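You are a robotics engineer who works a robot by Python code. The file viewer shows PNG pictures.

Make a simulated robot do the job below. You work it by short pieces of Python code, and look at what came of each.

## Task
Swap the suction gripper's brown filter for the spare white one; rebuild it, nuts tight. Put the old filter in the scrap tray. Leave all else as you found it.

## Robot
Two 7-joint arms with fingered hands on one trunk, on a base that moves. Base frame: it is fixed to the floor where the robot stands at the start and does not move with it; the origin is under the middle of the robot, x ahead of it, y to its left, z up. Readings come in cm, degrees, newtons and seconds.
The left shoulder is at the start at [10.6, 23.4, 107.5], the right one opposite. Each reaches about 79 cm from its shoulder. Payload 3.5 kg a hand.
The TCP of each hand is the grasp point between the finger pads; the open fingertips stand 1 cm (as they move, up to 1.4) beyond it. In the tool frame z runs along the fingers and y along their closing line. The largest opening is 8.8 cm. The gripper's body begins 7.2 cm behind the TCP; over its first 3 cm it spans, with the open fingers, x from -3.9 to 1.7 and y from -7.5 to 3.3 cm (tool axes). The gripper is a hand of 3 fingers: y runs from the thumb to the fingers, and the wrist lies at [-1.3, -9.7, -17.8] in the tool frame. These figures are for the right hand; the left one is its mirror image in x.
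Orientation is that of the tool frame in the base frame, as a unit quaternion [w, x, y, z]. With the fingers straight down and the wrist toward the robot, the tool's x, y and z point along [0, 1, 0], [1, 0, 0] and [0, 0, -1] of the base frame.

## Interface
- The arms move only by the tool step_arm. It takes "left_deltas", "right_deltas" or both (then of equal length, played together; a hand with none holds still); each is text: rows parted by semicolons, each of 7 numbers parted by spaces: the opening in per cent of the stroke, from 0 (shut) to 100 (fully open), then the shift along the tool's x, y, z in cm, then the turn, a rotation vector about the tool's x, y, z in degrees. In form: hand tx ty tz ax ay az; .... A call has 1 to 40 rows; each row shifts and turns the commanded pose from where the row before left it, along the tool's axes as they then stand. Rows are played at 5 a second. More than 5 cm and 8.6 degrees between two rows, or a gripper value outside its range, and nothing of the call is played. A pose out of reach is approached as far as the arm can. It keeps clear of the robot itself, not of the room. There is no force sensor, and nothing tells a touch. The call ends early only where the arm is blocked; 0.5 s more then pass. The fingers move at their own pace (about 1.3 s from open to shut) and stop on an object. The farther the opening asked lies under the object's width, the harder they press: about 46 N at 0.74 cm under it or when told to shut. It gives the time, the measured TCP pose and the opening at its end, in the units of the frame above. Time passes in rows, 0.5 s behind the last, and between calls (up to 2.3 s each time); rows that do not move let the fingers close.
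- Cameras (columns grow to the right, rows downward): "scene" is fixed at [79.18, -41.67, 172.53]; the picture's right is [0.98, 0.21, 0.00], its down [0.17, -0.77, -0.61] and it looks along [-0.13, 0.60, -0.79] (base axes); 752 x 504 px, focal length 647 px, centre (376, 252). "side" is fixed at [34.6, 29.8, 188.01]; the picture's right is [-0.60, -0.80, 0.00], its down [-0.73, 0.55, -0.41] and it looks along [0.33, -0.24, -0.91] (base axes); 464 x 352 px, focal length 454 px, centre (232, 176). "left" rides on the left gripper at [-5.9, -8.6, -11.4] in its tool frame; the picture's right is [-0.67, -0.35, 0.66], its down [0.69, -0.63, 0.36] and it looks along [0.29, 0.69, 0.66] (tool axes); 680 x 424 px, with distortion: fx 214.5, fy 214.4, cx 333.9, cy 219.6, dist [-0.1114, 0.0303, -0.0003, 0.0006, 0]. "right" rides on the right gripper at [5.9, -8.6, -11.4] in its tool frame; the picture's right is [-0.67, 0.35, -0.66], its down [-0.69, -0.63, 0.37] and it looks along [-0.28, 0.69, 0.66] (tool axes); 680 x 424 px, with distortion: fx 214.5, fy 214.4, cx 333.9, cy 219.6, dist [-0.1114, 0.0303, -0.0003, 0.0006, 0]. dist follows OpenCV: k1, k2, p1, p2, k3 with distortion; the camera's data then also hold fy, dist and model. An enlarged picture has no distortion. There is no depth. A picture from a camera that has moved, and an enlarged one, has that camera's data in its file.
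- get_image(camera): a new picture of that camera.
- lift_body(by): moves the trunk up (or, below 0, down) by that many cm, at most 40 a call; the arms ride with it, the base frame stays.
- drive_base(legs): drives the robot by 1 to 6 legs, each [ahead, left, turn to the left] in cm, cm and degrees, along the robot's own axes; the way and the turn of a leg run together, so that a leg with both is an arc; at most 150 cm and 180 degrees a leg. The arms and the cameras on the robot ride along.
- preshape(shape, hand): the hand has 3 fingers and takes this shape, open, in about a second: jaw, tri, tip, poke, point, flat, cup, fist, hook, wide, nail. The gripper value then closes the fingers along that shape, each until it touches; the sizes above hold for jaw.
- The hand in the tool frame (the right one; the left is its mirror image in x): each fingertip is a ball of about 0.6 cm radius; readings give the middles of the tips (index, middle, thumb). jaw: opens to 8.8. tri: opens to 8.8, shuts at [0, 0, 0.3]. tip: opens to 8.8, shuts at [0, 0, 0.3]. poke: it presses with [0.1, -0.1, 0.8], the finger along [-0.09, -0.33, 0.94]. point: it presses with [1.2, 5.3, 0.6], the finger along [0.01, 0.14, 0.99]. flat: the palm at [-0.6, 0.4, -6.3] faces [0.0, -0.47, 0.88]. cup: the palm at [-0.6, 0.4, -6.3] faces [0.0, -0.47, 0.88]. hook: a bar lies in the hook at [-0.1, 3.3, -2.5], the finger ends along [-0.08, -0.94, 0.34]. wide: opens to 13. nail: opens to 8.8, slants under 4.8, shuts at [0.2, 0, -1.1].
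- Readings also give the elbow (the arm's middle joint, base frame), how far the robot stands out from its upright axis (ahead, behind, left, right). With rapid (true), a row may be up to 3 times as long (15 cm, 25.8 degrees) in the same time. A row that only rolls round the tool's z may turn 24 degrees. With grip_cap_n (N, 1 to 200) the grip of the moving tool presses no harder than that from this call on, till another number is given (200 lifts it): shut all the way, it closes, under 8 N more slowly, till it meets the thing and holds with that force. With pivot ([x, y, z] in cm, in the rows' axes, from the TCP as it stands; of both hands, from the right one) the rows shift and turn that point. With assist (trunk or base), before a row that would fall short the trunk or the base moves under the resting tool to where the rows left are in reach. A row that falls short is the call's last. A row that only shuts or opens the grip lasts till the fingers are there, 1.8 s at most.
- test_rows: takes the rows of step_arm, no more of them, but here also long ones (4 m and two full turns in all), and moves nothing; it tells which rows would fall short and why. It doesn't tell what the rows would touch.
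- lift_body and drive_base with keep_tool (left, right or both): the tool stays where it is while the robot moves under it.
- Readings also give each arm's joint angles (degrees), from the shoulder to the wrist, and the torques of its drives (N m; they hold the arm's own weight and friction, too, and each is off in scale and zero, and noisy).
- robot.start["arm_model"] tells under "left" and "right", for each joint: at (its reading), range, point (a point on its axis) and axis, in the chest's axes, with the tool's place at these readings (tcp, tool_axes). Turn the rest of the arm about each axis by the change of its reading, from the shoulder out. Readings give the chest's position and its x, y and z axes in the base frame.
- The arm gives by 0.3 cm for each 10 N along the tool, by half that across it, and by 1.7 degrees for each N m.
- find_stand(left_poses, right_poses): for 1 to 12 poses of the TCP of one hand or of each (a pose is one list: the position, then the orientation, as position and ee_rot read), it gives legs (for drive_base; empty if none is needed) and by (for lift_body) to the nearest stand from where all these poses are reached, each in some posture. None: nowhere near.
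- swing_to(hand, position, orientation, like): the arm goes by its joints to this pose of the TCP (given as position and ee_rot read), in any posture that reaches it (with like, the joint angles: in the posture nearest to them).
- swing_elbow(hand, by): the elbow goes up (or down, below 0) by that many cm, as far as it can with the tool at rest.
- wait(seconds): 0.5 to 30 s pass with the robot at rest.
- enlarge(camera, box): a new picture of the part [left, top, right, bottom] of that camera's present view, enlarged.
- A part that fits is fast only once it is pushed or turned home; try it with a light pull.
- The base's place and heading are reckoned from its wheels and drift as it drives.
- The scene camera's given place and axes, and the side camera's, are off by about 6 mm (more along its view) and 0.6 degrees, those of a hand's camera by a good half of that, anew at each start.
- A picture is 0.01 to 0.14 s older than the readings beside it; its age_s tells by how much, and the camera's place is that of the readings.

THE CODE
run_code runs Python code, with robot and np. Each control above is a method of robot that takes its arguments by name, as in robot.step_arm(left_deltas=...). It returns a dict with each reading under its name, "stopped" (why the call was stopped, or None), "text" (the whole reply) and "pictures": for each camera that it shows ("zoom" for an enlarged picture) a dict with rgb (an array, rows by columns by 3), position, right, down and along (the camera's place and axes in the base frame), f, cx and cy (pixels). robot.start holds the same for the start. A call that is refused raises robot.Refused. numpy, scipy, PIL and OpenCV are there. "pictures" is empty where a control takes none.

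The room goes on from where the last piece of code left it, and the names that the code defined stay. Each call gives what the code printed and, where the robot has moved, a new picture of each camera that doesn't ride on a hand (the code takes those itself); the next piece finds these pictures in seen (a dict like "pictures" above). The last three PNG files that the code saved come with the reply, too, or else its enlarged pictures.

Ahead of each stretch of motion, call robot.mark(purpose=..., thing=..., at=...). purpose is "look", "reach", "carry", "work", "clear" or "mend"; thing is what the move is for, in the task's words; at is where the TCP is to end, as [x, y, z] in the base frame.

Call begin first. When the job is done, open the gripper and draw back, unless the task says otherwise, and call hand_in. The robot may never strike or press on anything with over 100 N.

Request:
begin()

```text
The code runs in /workdir/runs/start0.
time_s: 0.0
left_position: [43.85, 25.95, 112.15]
left_ee_rot: [0.001, 0.707, 0.707, -0.001]
left_width: 8.78
left_shape: jaw
left_fingertips: [[-0.52, 4.8, 0.18], [0.91, 5.01, 0.26], [0.04, -5.02, 0.09]]
left_joint angles: [98.4, 93.2, -37.2, 124.1, 135.0, -118.2, 97.9]
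left_joint torques: [6.86, 1.82, 4.05, -2.78, -0.18, 0.03, 0.08]
left_elbow: [21.61, 49.94, 116.98]
right_position: [42.61, -16.79, 112.45]
right_ee_rot: [-0.001, 0.707, 0.707, 0.0]
right_width: 8.75
right_shape: jaw
right_fingertips: [[0.48, 4.83, 0.2], [-0.86, 4.98, 0.26], [0.0, -5.03, 0.14]]
right_joint angles: [122.7, 80.5, -58.9, 126.6, -124.2, 118.9, -144.7]
right_joint torques: [8.03, 0.98, 3.3, -4.6, -0.34, -0.3, 0.03]
right_elbow: [26.81, -45.27, 121.56]
trunk travel left (down, up): [-15.0, 30.5]
robot x, y, heading: [-0.04, 0.22, -0.0]
stands out: [50.3, 23.4, 56.4, 51.3]
chest position: [4.65, 0.14, 106.59]
chest axes: [[0.9695, -0.0001, -0.245], [0.0, 1.0, -0.0003], [0.245, 0.0003, 0.9695]]
at 0 s; pictures: scene, side
```

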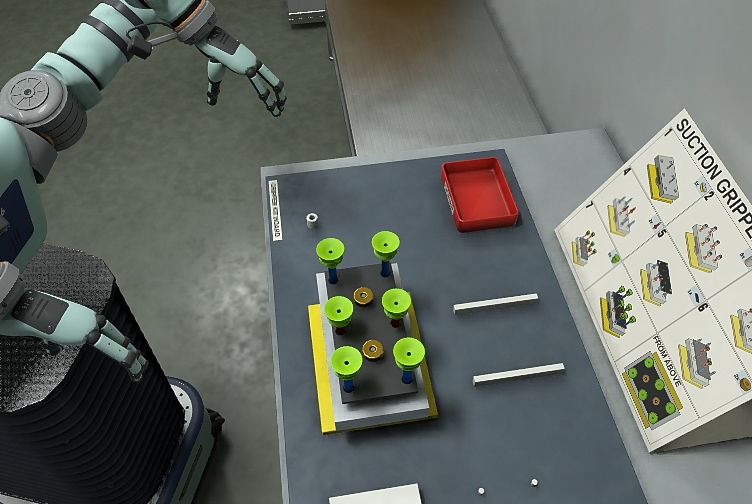

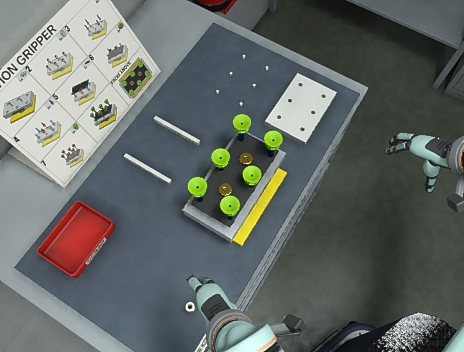

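```python
from PIL import Image
import cv2, json
def save(p, name):
    Image.fromarray(np.asarray(p['rgb']).astype(np.uint8)).save(name)
def zoom(cam, box, name):
    r = robot.enlarge(camera=cam, box=box)
    p = r['pictures']['zoom']
    save(p, name)
    return p
print(robot.start.keys())
print({k:v for k,v in robot.start['pictures']['scene'].items() if k!='rgb'})
print(robot.start['arm_model'])
z1=zoom('scene',[550,100,752,460],'a.png')
z2=zoom('side',[0,0,170,190],'b.png')
z3=zoom('scene',[270,190,470,450],'c.png')
print(z1['rgb'].shape,z2['rgb'].shape,z3['rgb'].shape)
```

```text
dict_keys(['stopped', 'text', 'time_s', 'left_position', 'left_ee_rot', 'left_width', 'left_shape', 'left_fingertips', 'left_joint angles', 'left_joint torques', 'left_elbow', 'right_position', 'right_ee_rot', 'right_width', 'right_shape', 'right_fingertips', 'right_joint angles', 'right_joint torques', 'right_elbow', 'trunk travel left (down, up)', 'robot x, y, heading', 'stands out', 'chest position', 'chest axes', 'pictures', 'arm_model'])
{'position': array([ 79.18, -41.67, 172.53]), 'right': array([0.9778, 0.2094, 0.    ]), 'down': array([ 0.1652, -0.7714, -0.6145]), 'along': array([-0.1287,  0.6009, -0.7889]), 'f': 646.6, 'cx': 376.0, 'cy': 252.0, 'age_s': 0.043}
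{'left': {'at': [98.44, 93.24, -37.2, 124.1, 135.02, -118.18, 97.91], 'range': [[-66.0, 170.0], [-23.0, 147.0], [-147.0, 147.0], [2.0, 144.0], [-164.0, 164.0], [-164.0, 164.0], [-172.0, 172.0]], 'point': [[3.62, 17.27, 0.06], [5.58, 23.33, 2.25], [7.73, 31.61, 5.16], [14.06, 49.79, 14.23], [17.65, 43.62, 20.64], [22.48, 27.23, 29.91], [26.77, 27.23, 26.47]], 'axis': [[0.0011, -0.9552, -0.2958], [-0.1499, -0.2926, 0.9444], [-0.2372, -0.9167, -0.3217], [0.8552, -0.0399, -0.5168], [-0.2486, 0.8433, -0.4765], [-0.9266, 0.1182, -0.3571], [-0.7807, -0.0003, 0.6249]], 'slides': [False, False, False, False, False, False, False], 'tcp': [36.27, 25.96, 15.07], 'tool_axes': [[-0.0008, 1.0, -0.0005], [0.9689, 0.0009, 0.2474], [0.2474, -0.0003, -0.9689]]}, 'right': {'at': [122.68, 80.54, -58.92, 126.6, -124.18, 118.87, -144.73], 'range': [[-66.0, 170.0], [-23.0, 147.0], [-147.0, 147.0], [2.0, 144.0], [-164.0, 164.0], [-164.0, 164.0], [-172.0, 172.0]], 'point': [[3.62, -17.34, 0.05], [5.29, -23.17, 2.98], [8.69, -30.24, 7.47], [17.66, -44.95, 19.95], [19.77, -36.9, 24.72], [21.08, -18.2, 29.86], [25.37, -18.19, 26.42]], 'axis': [[-0.0009, -0.9554, 0.2952], [0.5426, -0.2484, -0.8024], [0.3759, -0.7825, 0.4965], [-0.8526, -0.082, 0.5162], [0.0674, 0.9621, 0.2643], [0.0772, 0.7075, -0.7025], [0.7803, 0.0008, -0.6254]], 'slides': [False, False, False, False, False, False, False], 'tcp': [34.86, -16.91, 15.02], 'tool_axes': [[-0.0006, 1.0, 0.0006], [0.9691, 0.0004, 0.2468], [0.2468, 0.0007, -0.9691]]}}
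(504, 752, 3) (352, 464, 3) (504, 752, 3)
at 0 s; pictures: a.png, b.png, c.png
```

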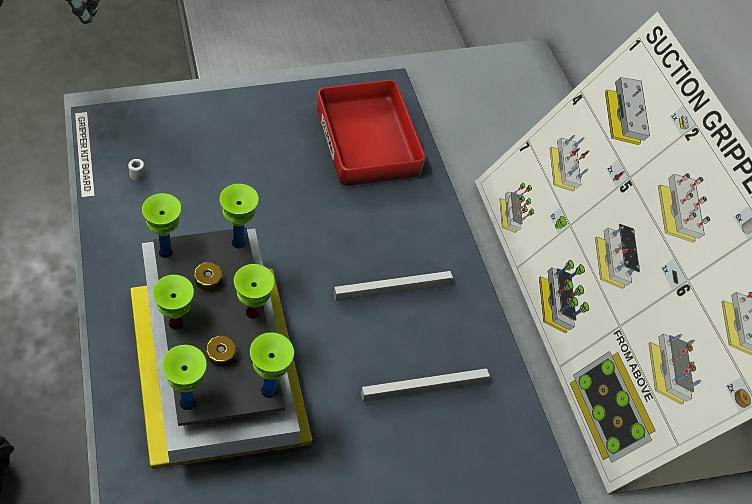

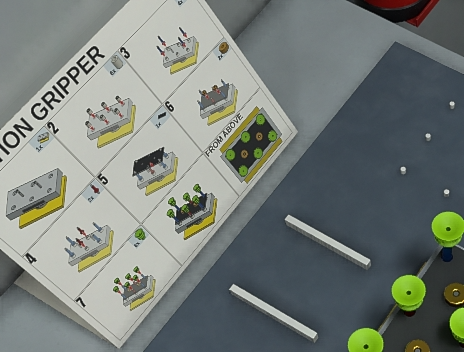

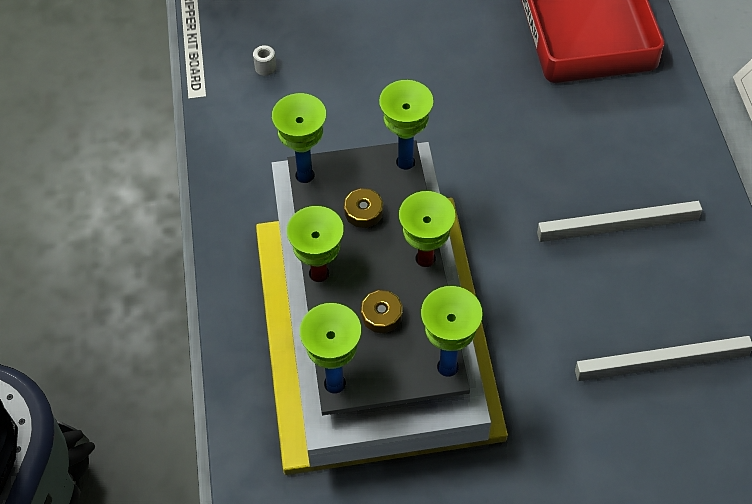

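```python
def zs(cam, cx, cy, w):
    W,H = (752,504) if cam=='scene' else ((464,352) if cam=='side' else (680,424))
    h=w*H/W
    x0=min(max(cx-w/2,0),W-w); y0=min(max(cy-h/2,0),H-h)
    return robot.enlarge(camera=cam, box=[x0,y0,x0+w,y0+h])['pictures']['zoom']
def up(p,name,k=2,rot=0):
    im=Image.fromarray(np.asarray(p['rgb']).astype(np.uint8))
    im=im.resize((int(im.width*k),int(im.height*k)),Image.LANCZOS)
    if rot: im=im.rotate(rot,expand=True,resample=Image.BICUBIC)
    im.save(name)
up(zs('scene',690,205,126),'a.png',1.6,0)
up(zs('scene',690,285,126),'b.png',1.6,0)
up(zs('scene',690,365,126),'c.png',1.6,0)
```

```text
at 0 s; pictures: a.png, b.png, c.png
```

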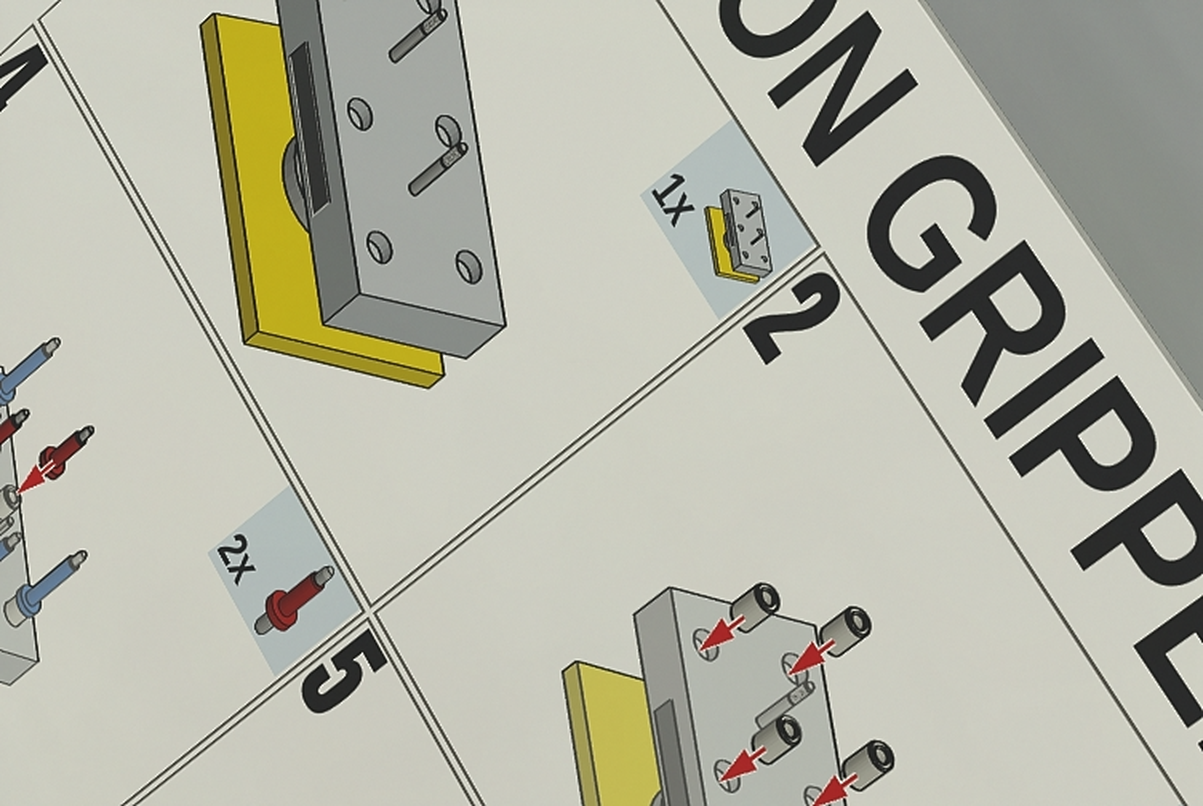

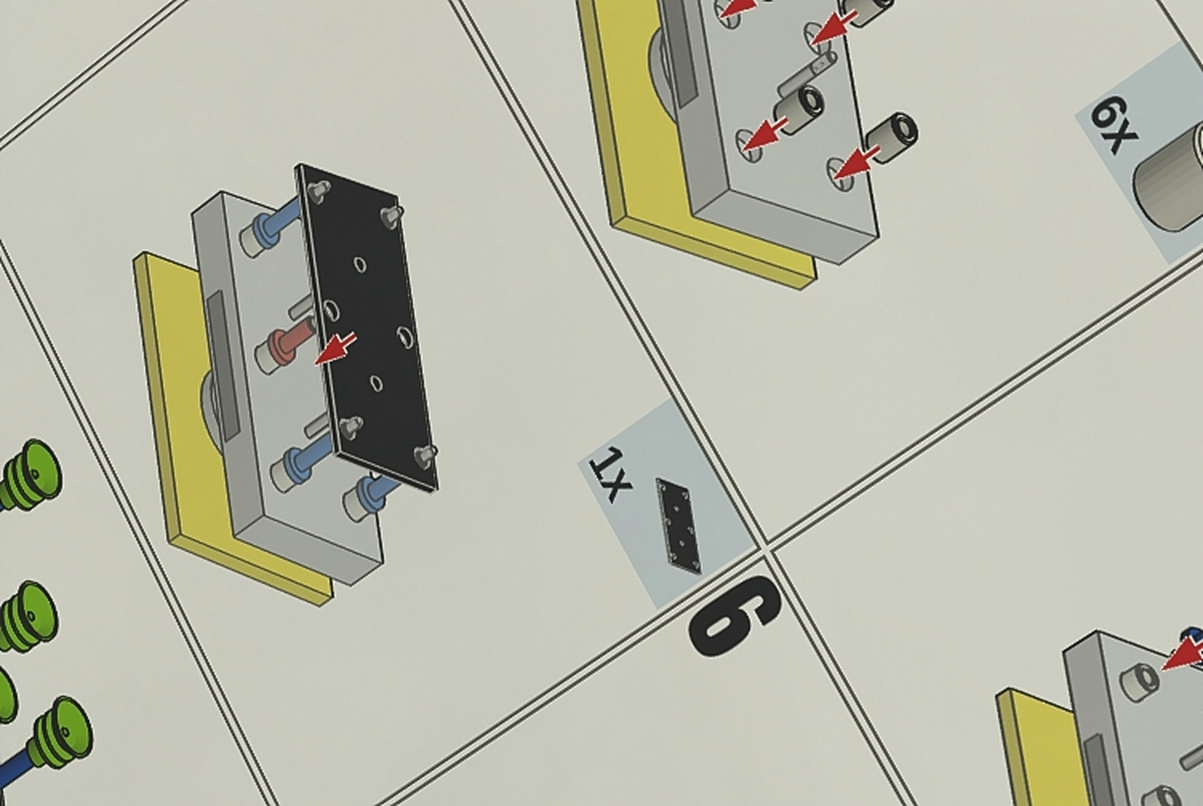

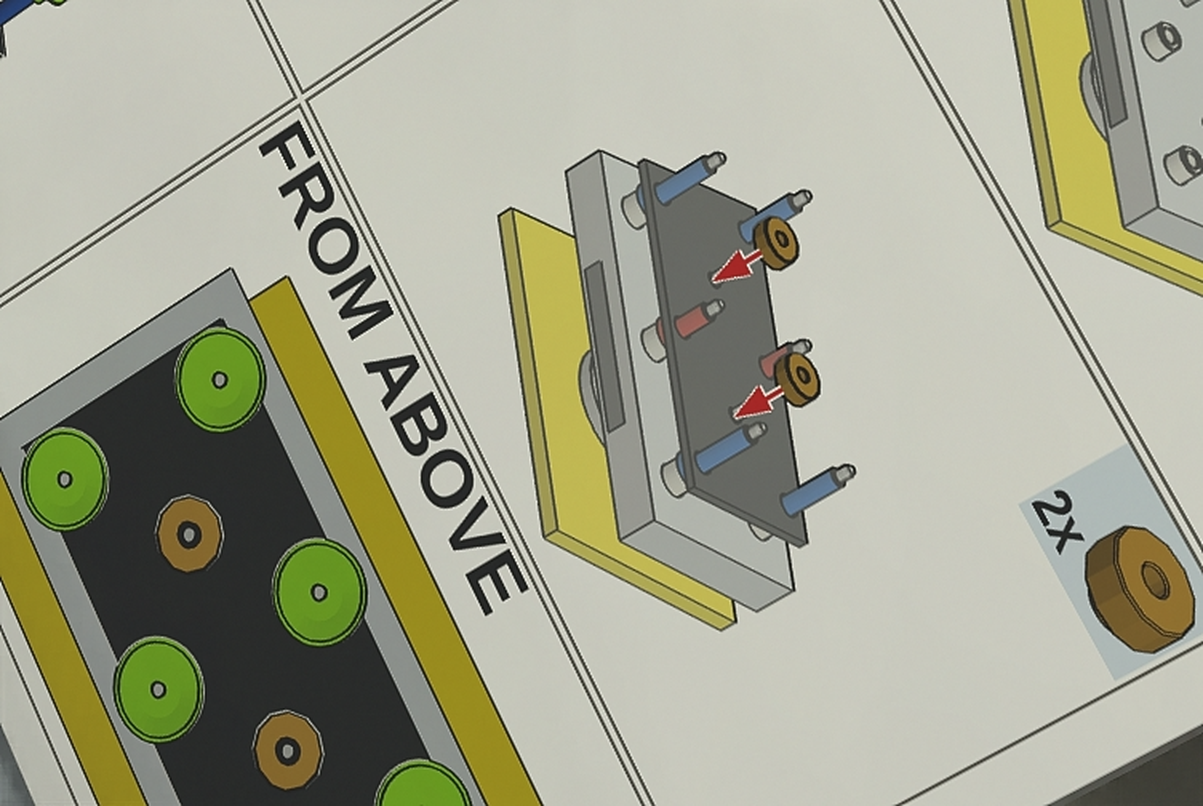

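```python
up(zs('side',40,90,78),'a.png',2.2,0)
up(zs('side',90,50,78),'b.png',2.2,0)
up(zs('side',70,135,78),'c.png',2.2,0)
```

```text
at 0 s; pictures: a.png, b.png, c.png
```

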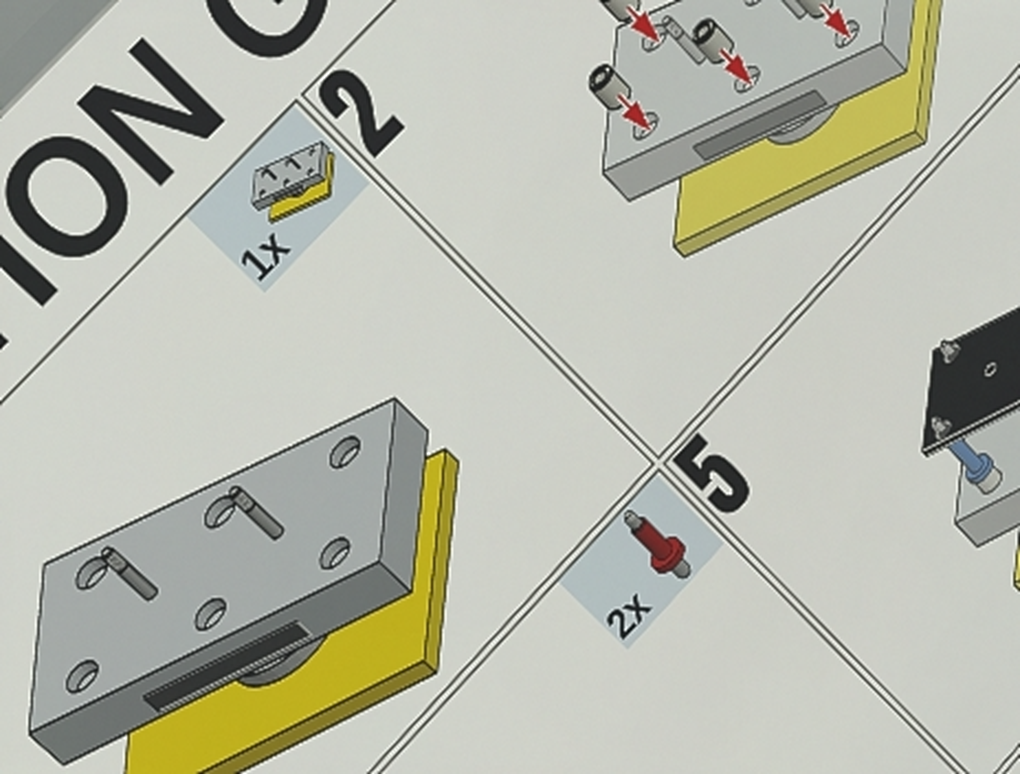

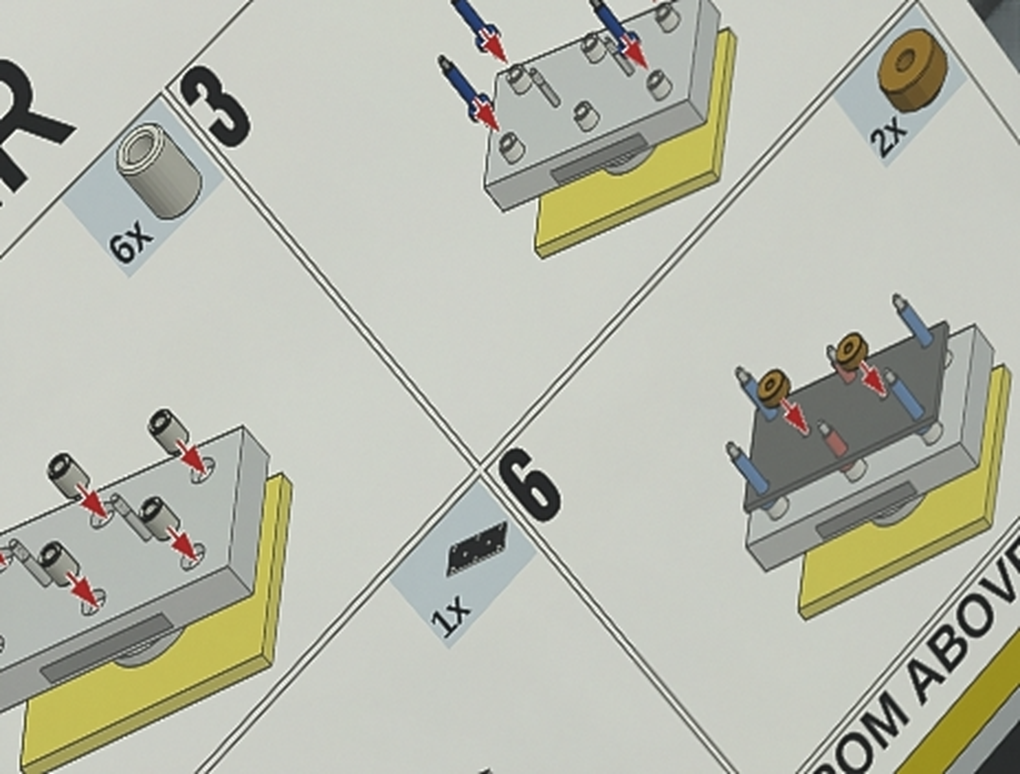

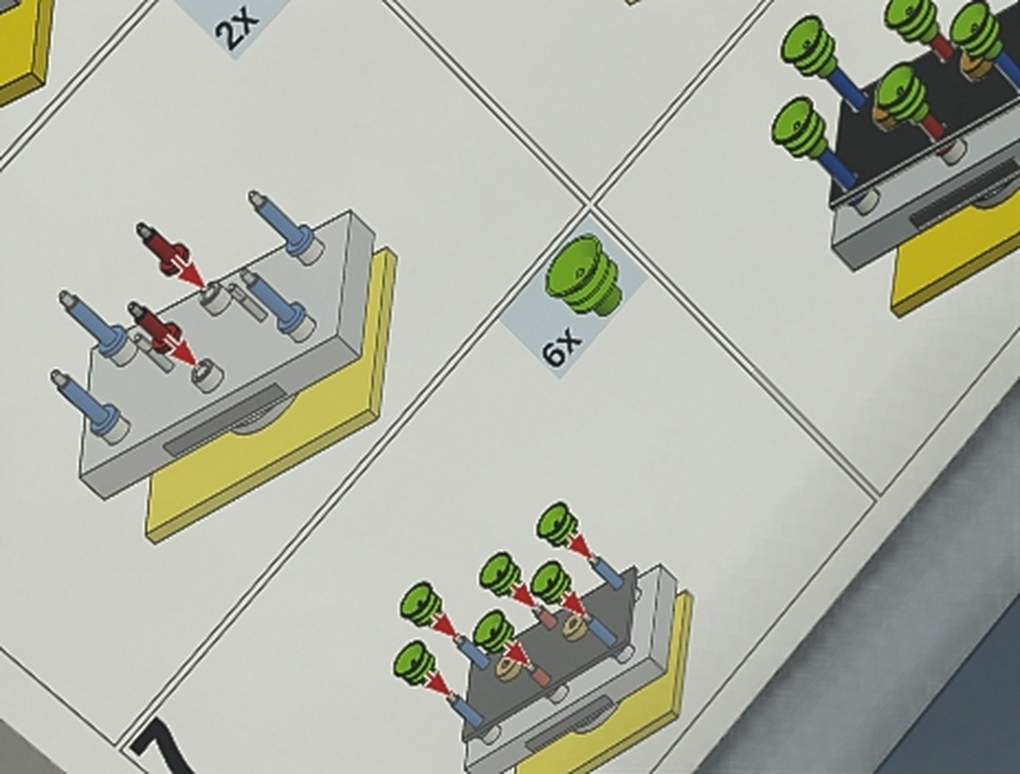

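```python
up(zs('side',235,185,140),'a.png',2.4,0)
up(zs('side',275,100,150),'b.png',2.4,0)
up(zs('scene',375,385,140),'c.png',1.6,0)
```

```text
at 0 s; pictures: a.png, b.png, c.png
```

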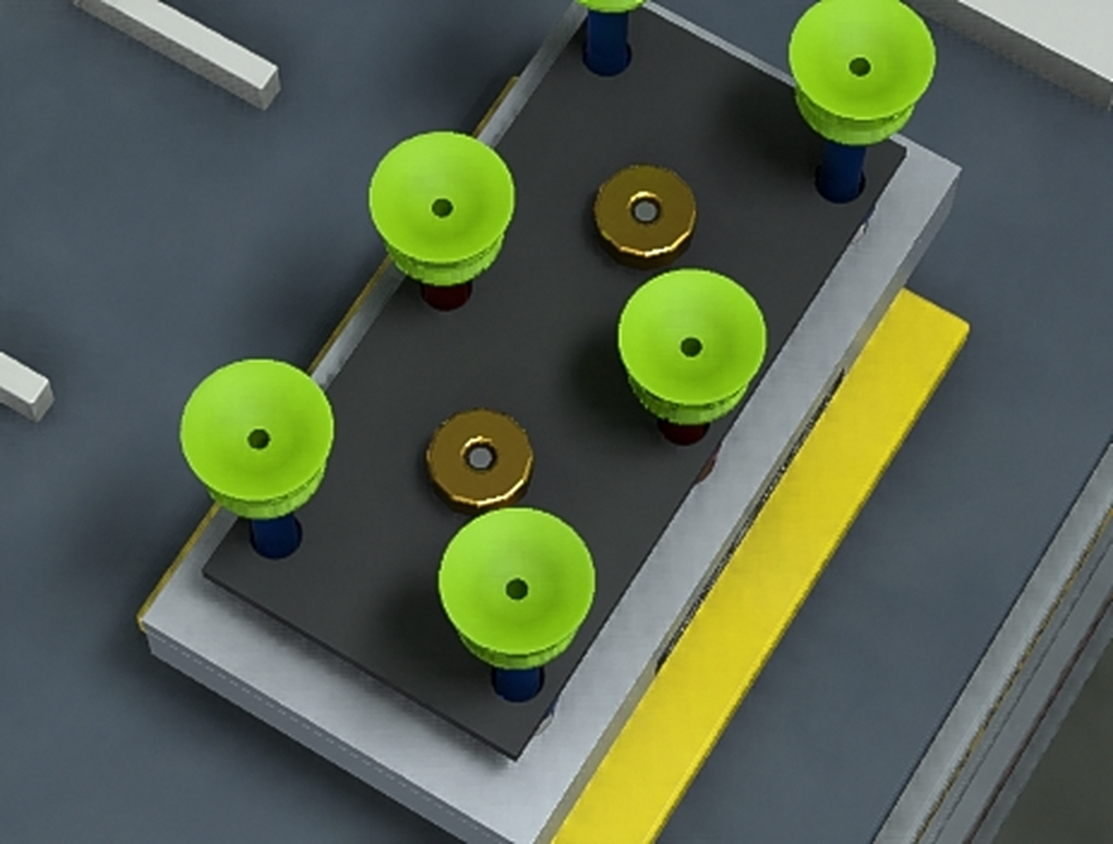

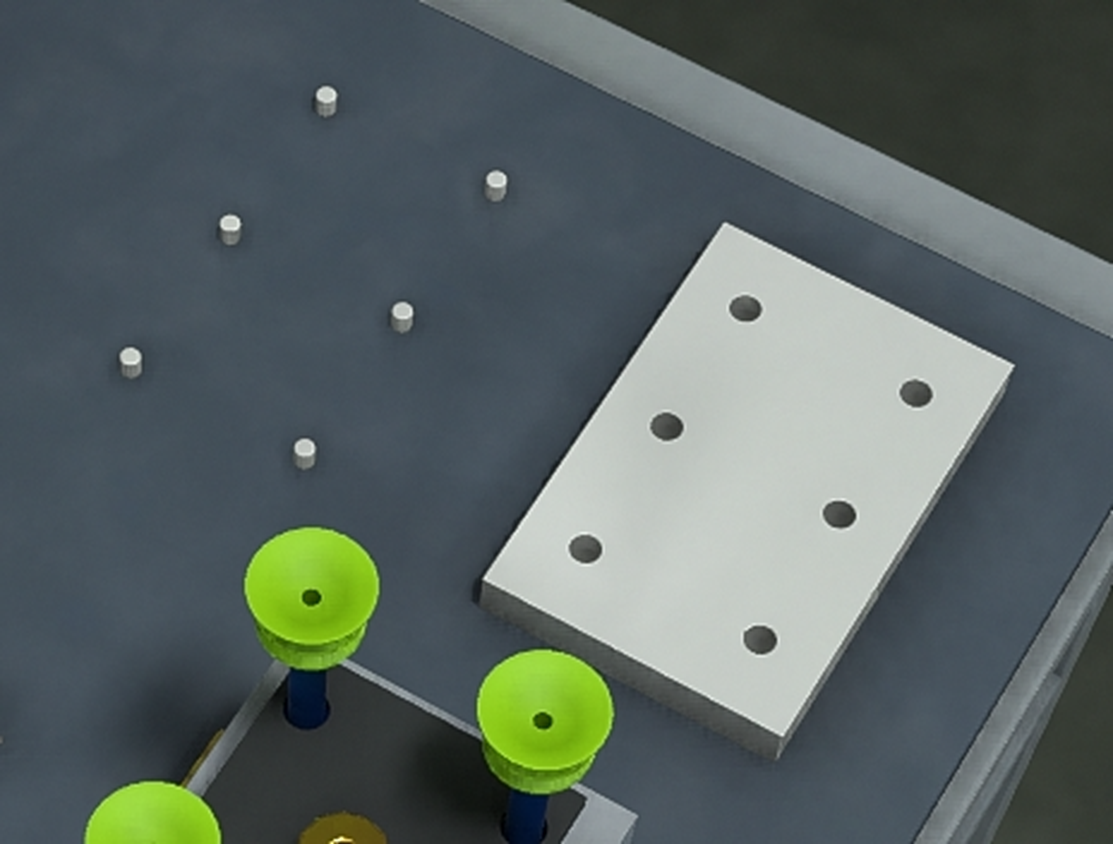

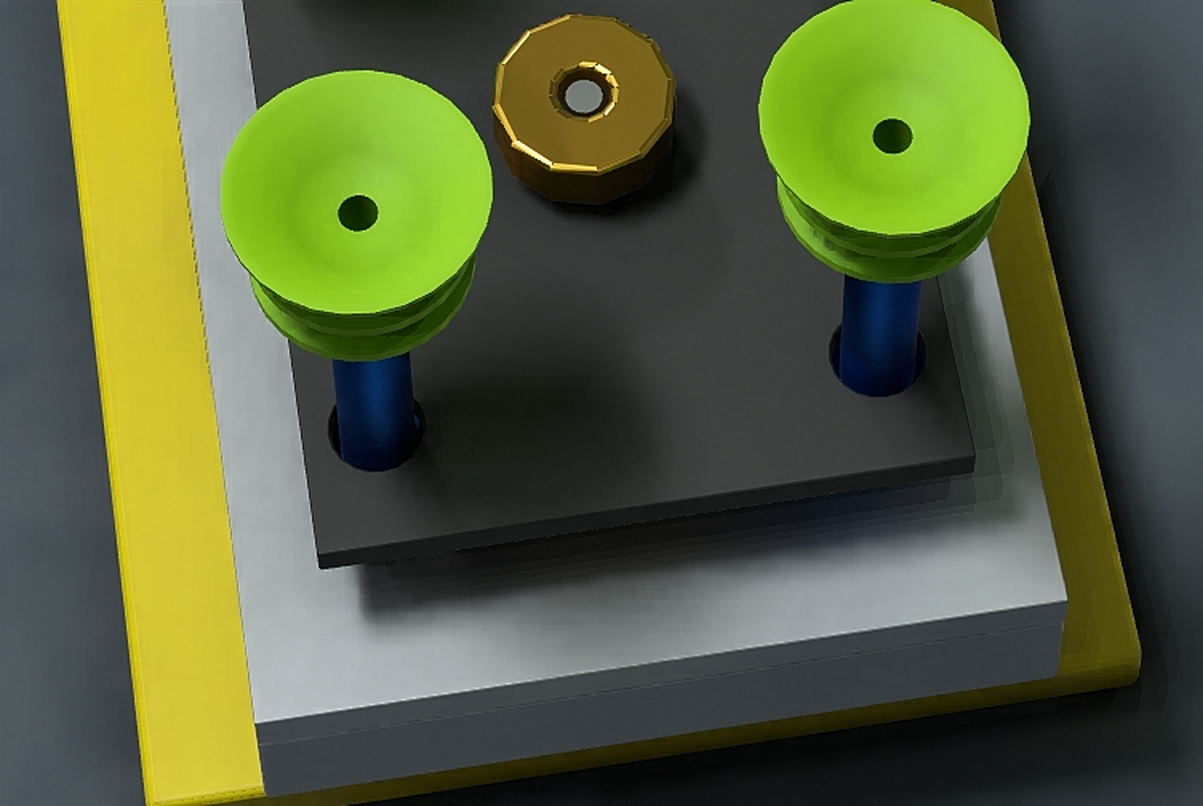

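```python
up(zs('side',252,190,60),'a.png',2.2,0)
up(zs('scene',320,240,126),'b.png',1.6,0)
up(zs('scene',370,320,126),'c.png',1.6,0)
p=zs('scene',370,320,126); print({k:v for k,v in p.items() if k!='rgb'})
```

```text
{'position': array([ 79.18, -41.67, 172.53]), 'right': array([0.9778, 0.2094, 0.    ]), 'down': array([ 0.1652, -0.7714, -0.6145]), 'along': array([-0.1287,  0.6009, -0.7889]), 'f': 3859.0, 'cx': 411.8, 'cy': -153.8, 'age_s': 0.043}
at 0 s; pictures: a.png, b.png, c.png
```

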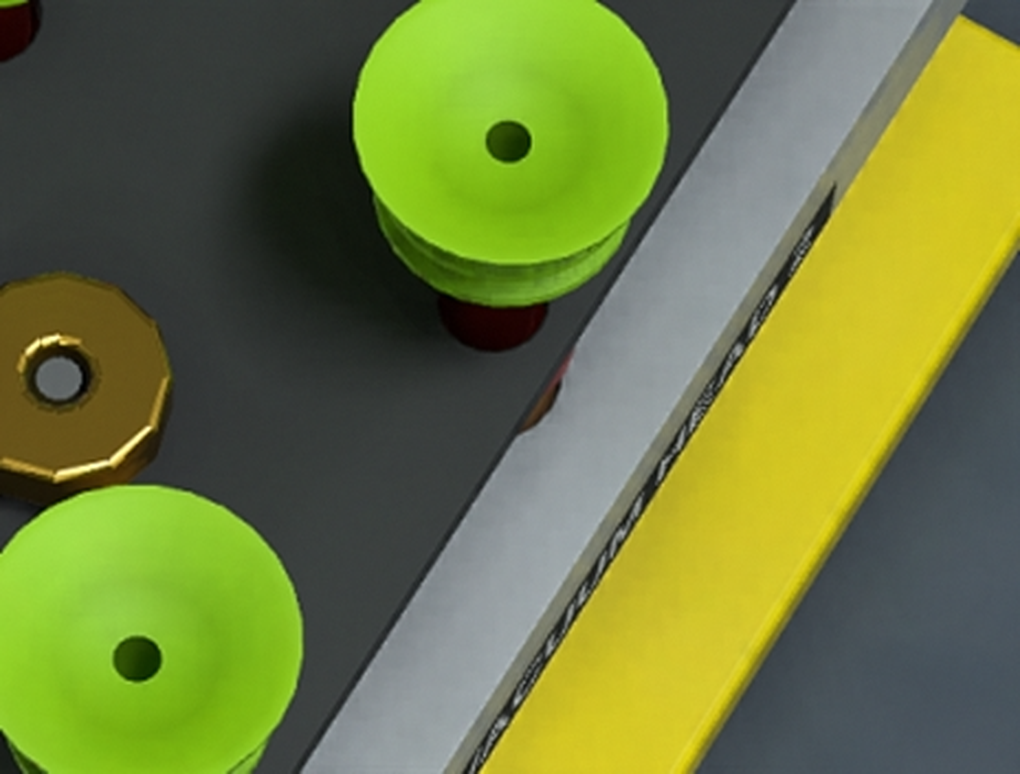

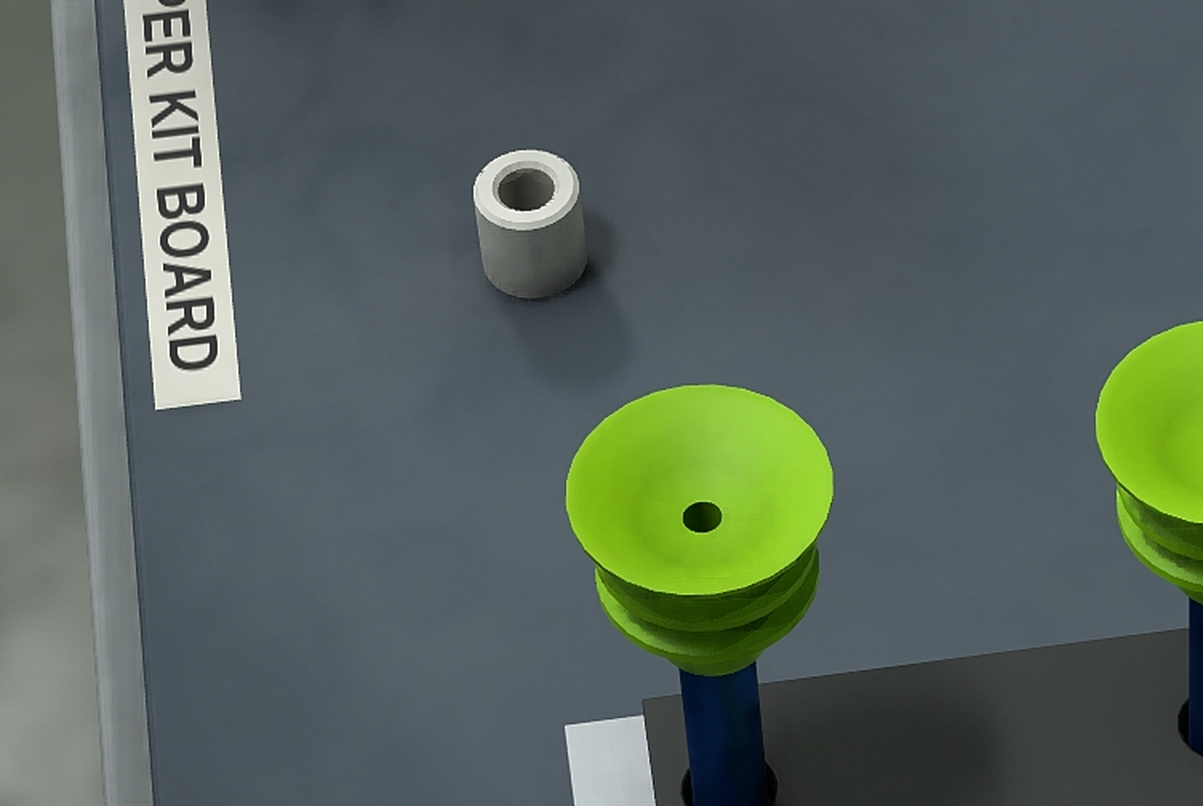

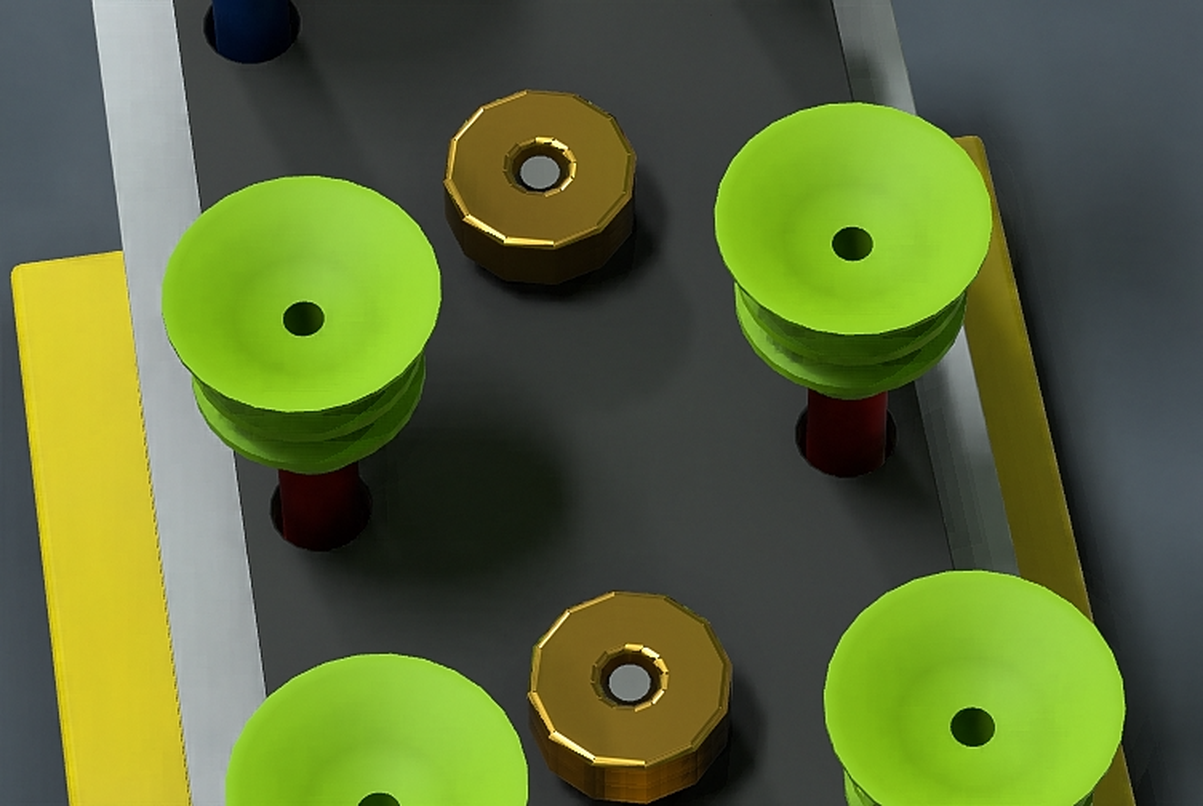

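```python
L0=robot.get_image(camera='left')['pictures']['left']
R0=robot.get_image(camera='right')['pictures']['right']
up(L0,'a.png',1.6); up(R0,'b.png',1.6)
print({k:v for k,v in L0.items() if k!='rgb'})
print({k:v for k,v in R0.items() if k!='rgb'})
```

```text
{'position': array([ 35.22,  20.02, 123.72]), 'right': array([-0.3472, -0.6707, -0.6555]), 'down': array([-0.6303,  0.6844, -0.3665]), 'along': array([ 0.6944,  0.2859, -0.6603]), 'f': 214.5, 'cx': 333.9, 'cy': 219.6, 'fy': 214.4, 'dist': array([-0.1114,  0.0303, -0.0003,  0.0006,  0.    ]), 'model': 'radial', 'age_s': 0.028}
{'position': array([ 33.91, -10.91, 123.96]), 'right': array([ 0.3491, -0.6701,  0.6551]), 'down': array([-0.6284, -0.6859, -0.3667]), 'along': array([ 0.6951, -0.2836, -0.6606]), 'f': 214.5, 'cx': 333.9, 'cy': 219.6, 'fy': 214.4, 'dist': array([-0.1114,  0.0303, -0.0003,  0.0006,  0.    ]), 'model': 'radial', 'age_s': 0.044}
at 0 s; pictures: a.png, b.png
```

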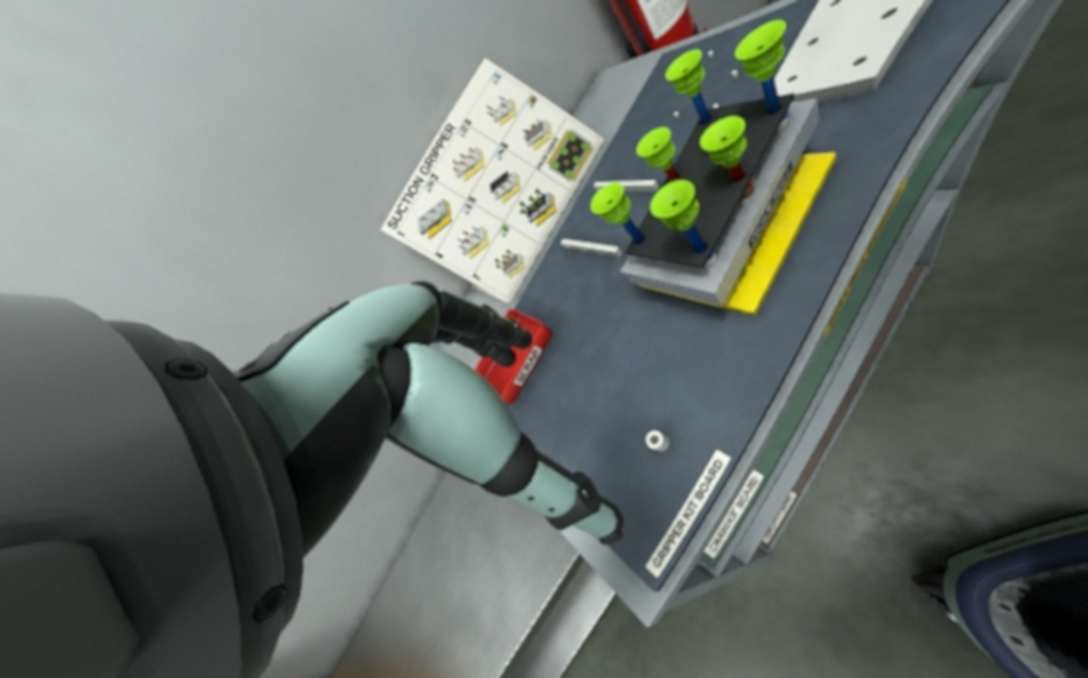

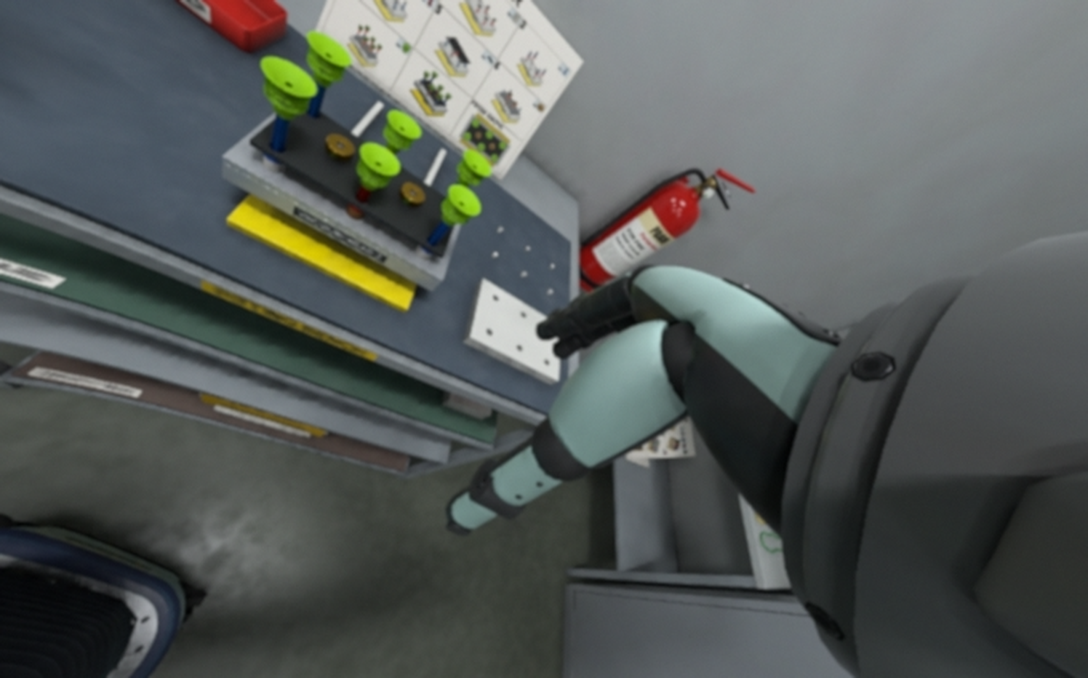

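```python
pr=zs('right',220,105,200); up(pr,'a.png',1.8)
up(zs('right',180,210,200),'b.png',1.8)
pl=zs('left',445,105,260); up(pl,'c.png',1.8)
print({k:v for k,v in pr.items() if k!='rgb'})
```

```text
{'position': array([ 33.91, -10.91, 123.96]), 'right': array([ 0.3491, -0.6701,  0.6551]), 'down': array([-0.6284, -0.6859, -0.3667]), 'along': array([ 0.6951, -0.2836, -0.6606]), 'f': 629.2, 'cx': 710.0, 'cy': 577.6, 'age_s': 0.044}
at 0 s; pictures: a.png, b.png, c.png
```

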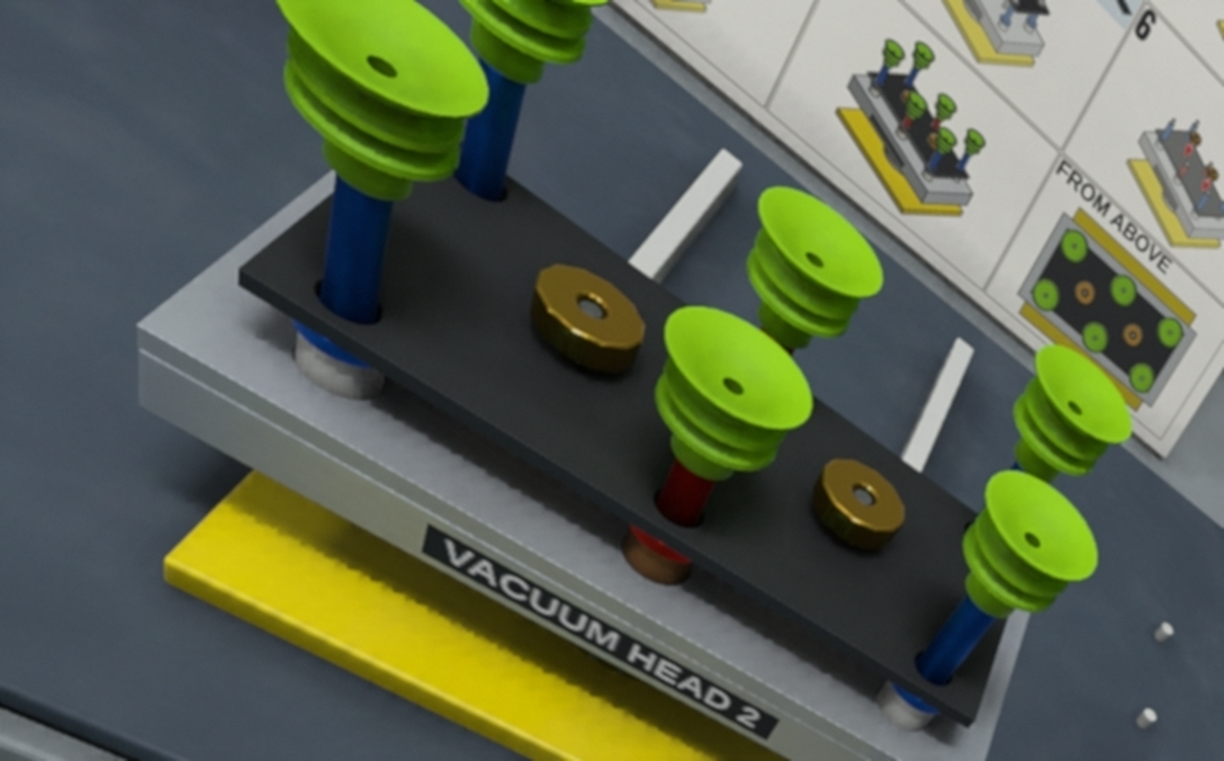

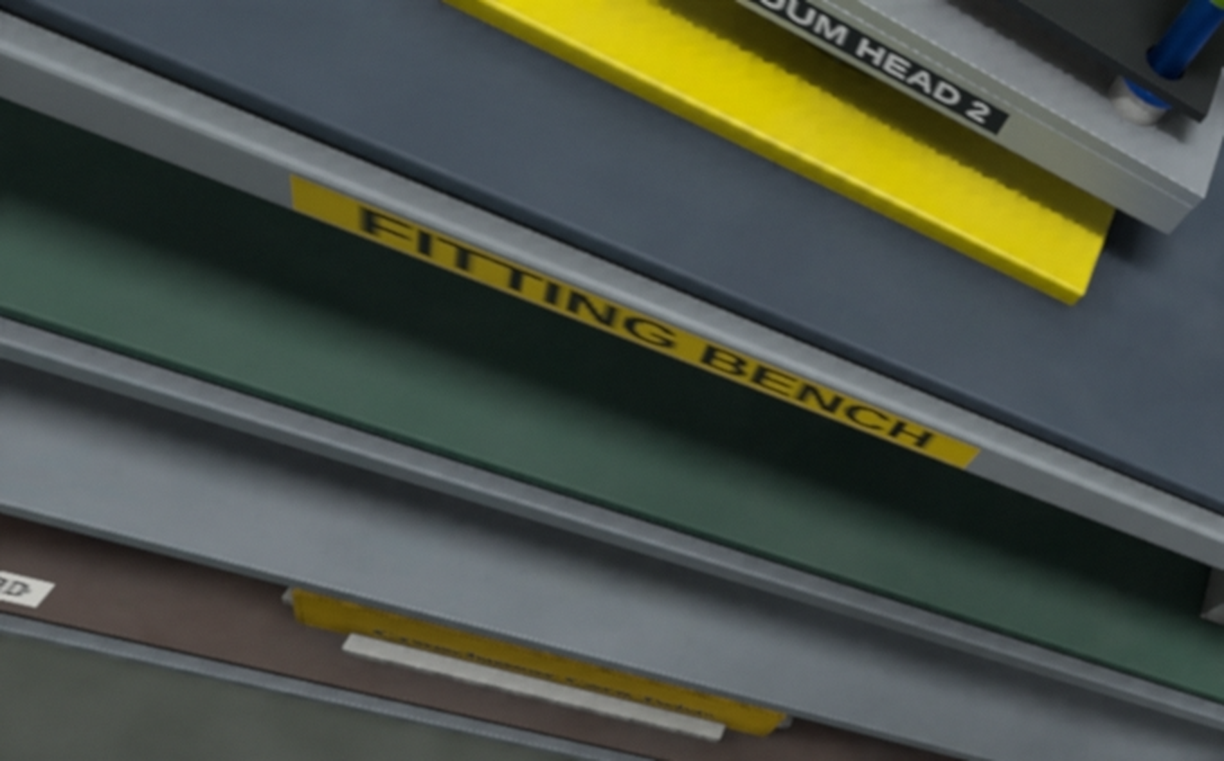

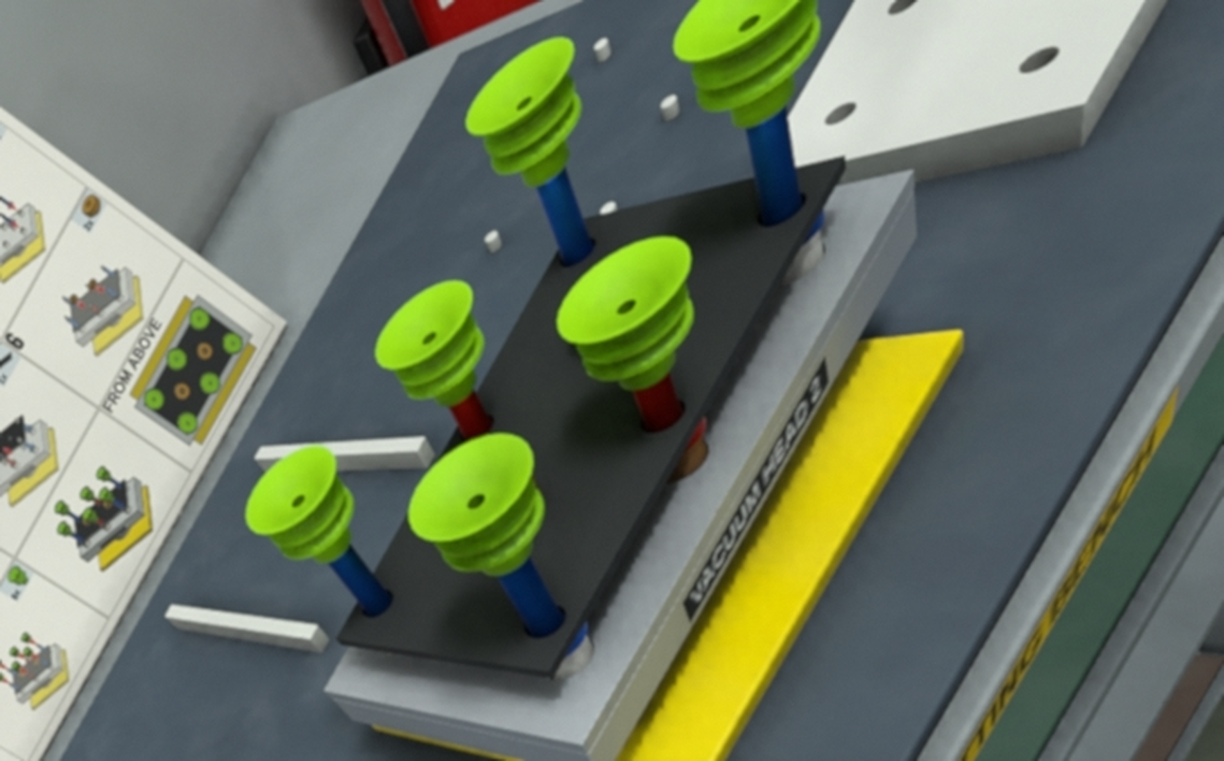

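```python
from scipy.spatial.transform import Rotation as Rot
from scipy.optimize import least_squares
from scipy import ndimage as ndi
np.set_printoptions(precision=3,suppress=True,linewidth=160)
SIZE={'scene':(752,504),'side':(464,352),'left':(680,424),'right':(680,424)}
def camR(p):
    M=np.array([p['right'],p['down'],p['along']],float)
    U,S,Vt=np.linalg.svd(M); return U@Vt
def proj(p,P):
    P=np.asarray(P,float); X=(P-p['position'])@camR(p).T
    x=X[...,0]/X[...,2]; y=X[...,1]/X[...,2]
    if 'dist' in p:
        k1,k2,p1,p2,k3=p['dist']; r2=x*x+y*y; d=1+k1*r2+k2*r2*r2+k3*r2**3
        x,y=x*d+2*p1*x*y+p2*(r2+2*x*x), y*d+p1*(r2+2*y*y)+2*p2*x*y
    return np.stack([p['f']*x+p['cx'],p.get('fy',p['f'])*y+p['cy']],-1)
def ray(p,u,v):
    x=(u-p['cx'])/p['f']; y=(v-p['cy'])/p.get('fy',p['f'])
    if 'dist' in p:
        K=np.array([[p['f'],0,p['cx']],[0,p['fy'],p['cy']],[0,0,1]])
        x,y=cv2.undistortPointsIter(np.array([[[u,v]]],float),K,np.array(p['dist']),None,None,(3,50,1e-9))[0,0]
    d=np.array([x,y,1.])@camR(p); return np.array(p['position'],float),d/np.linalg.norm(d)
def tri(rays):
    A=np.zeros((3,3));b=np.zeros(3)
    for o,d in rays:
        M=np.eye(3)-np.outer(d,d);A+=M;b+=M@o
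    P=np.linalg.solve(A,b)
    return P,[round(float(np.linalg.norm(np.cross(P-o,d))),3) for o,d in rays]
def onz(r,z):
    o,d=r; return o+d*(z-o[2])/d[2]
S0=robot.start['pictures']['scene'];D0=robot.start['pictures']['side']
pts={'cNL':((330,253),(230,205)),'cFL':((385,245),(197,187)),'cNM':((338,313),(252,175)),'cFM':((396,304),(220,158)),'cNR':((346,364),(273,140)),'cFR':((409,355),(242,124)),
'nL':((363,296),(225,189)),'nR':((373,349),(246,158)),'spare':((312,217),(190,307)),'peg1':((481,490),(241,104)),'peg2':((534,481),(217.5,92))}
AP={}
for k,(a,b) in pts.items():
    P,e=tri([ray(S0,*a),ray(D0,*b)]); AP[k]=P; print(k,P,e)
```

```text
cNL [ 60.982  10.934 101.173] [0.379, 0.379]
cFL [ 68.246  13.983 101.138] [0.329, 0.329]
cNM [64.147  2.676 99.38 ] [0.36, 0.36]
cFM [71.492  5.718 99.386] [0.311, 0.311]
cNR [ 67.321  -5.478 101.328] [0.349, 0.349]
cFR [ 74.637  -2.59  101.203] [0.383, 0.383]
nL [66.225  8.378 95.806] [0.353, 0.353]
nR [69.43   0.147 96.017] [0.398, 0.398]
spare [51.951 28.88  86.365] [0.609, 0.609]
peg1 [ 86.647 -11.883  85.831] [0.34, 0.34]
peg2 [93.457 -9.187 85.78 ] [0.3, 0.3]
at 0 s; pictures: none, as the robot has not moved
```

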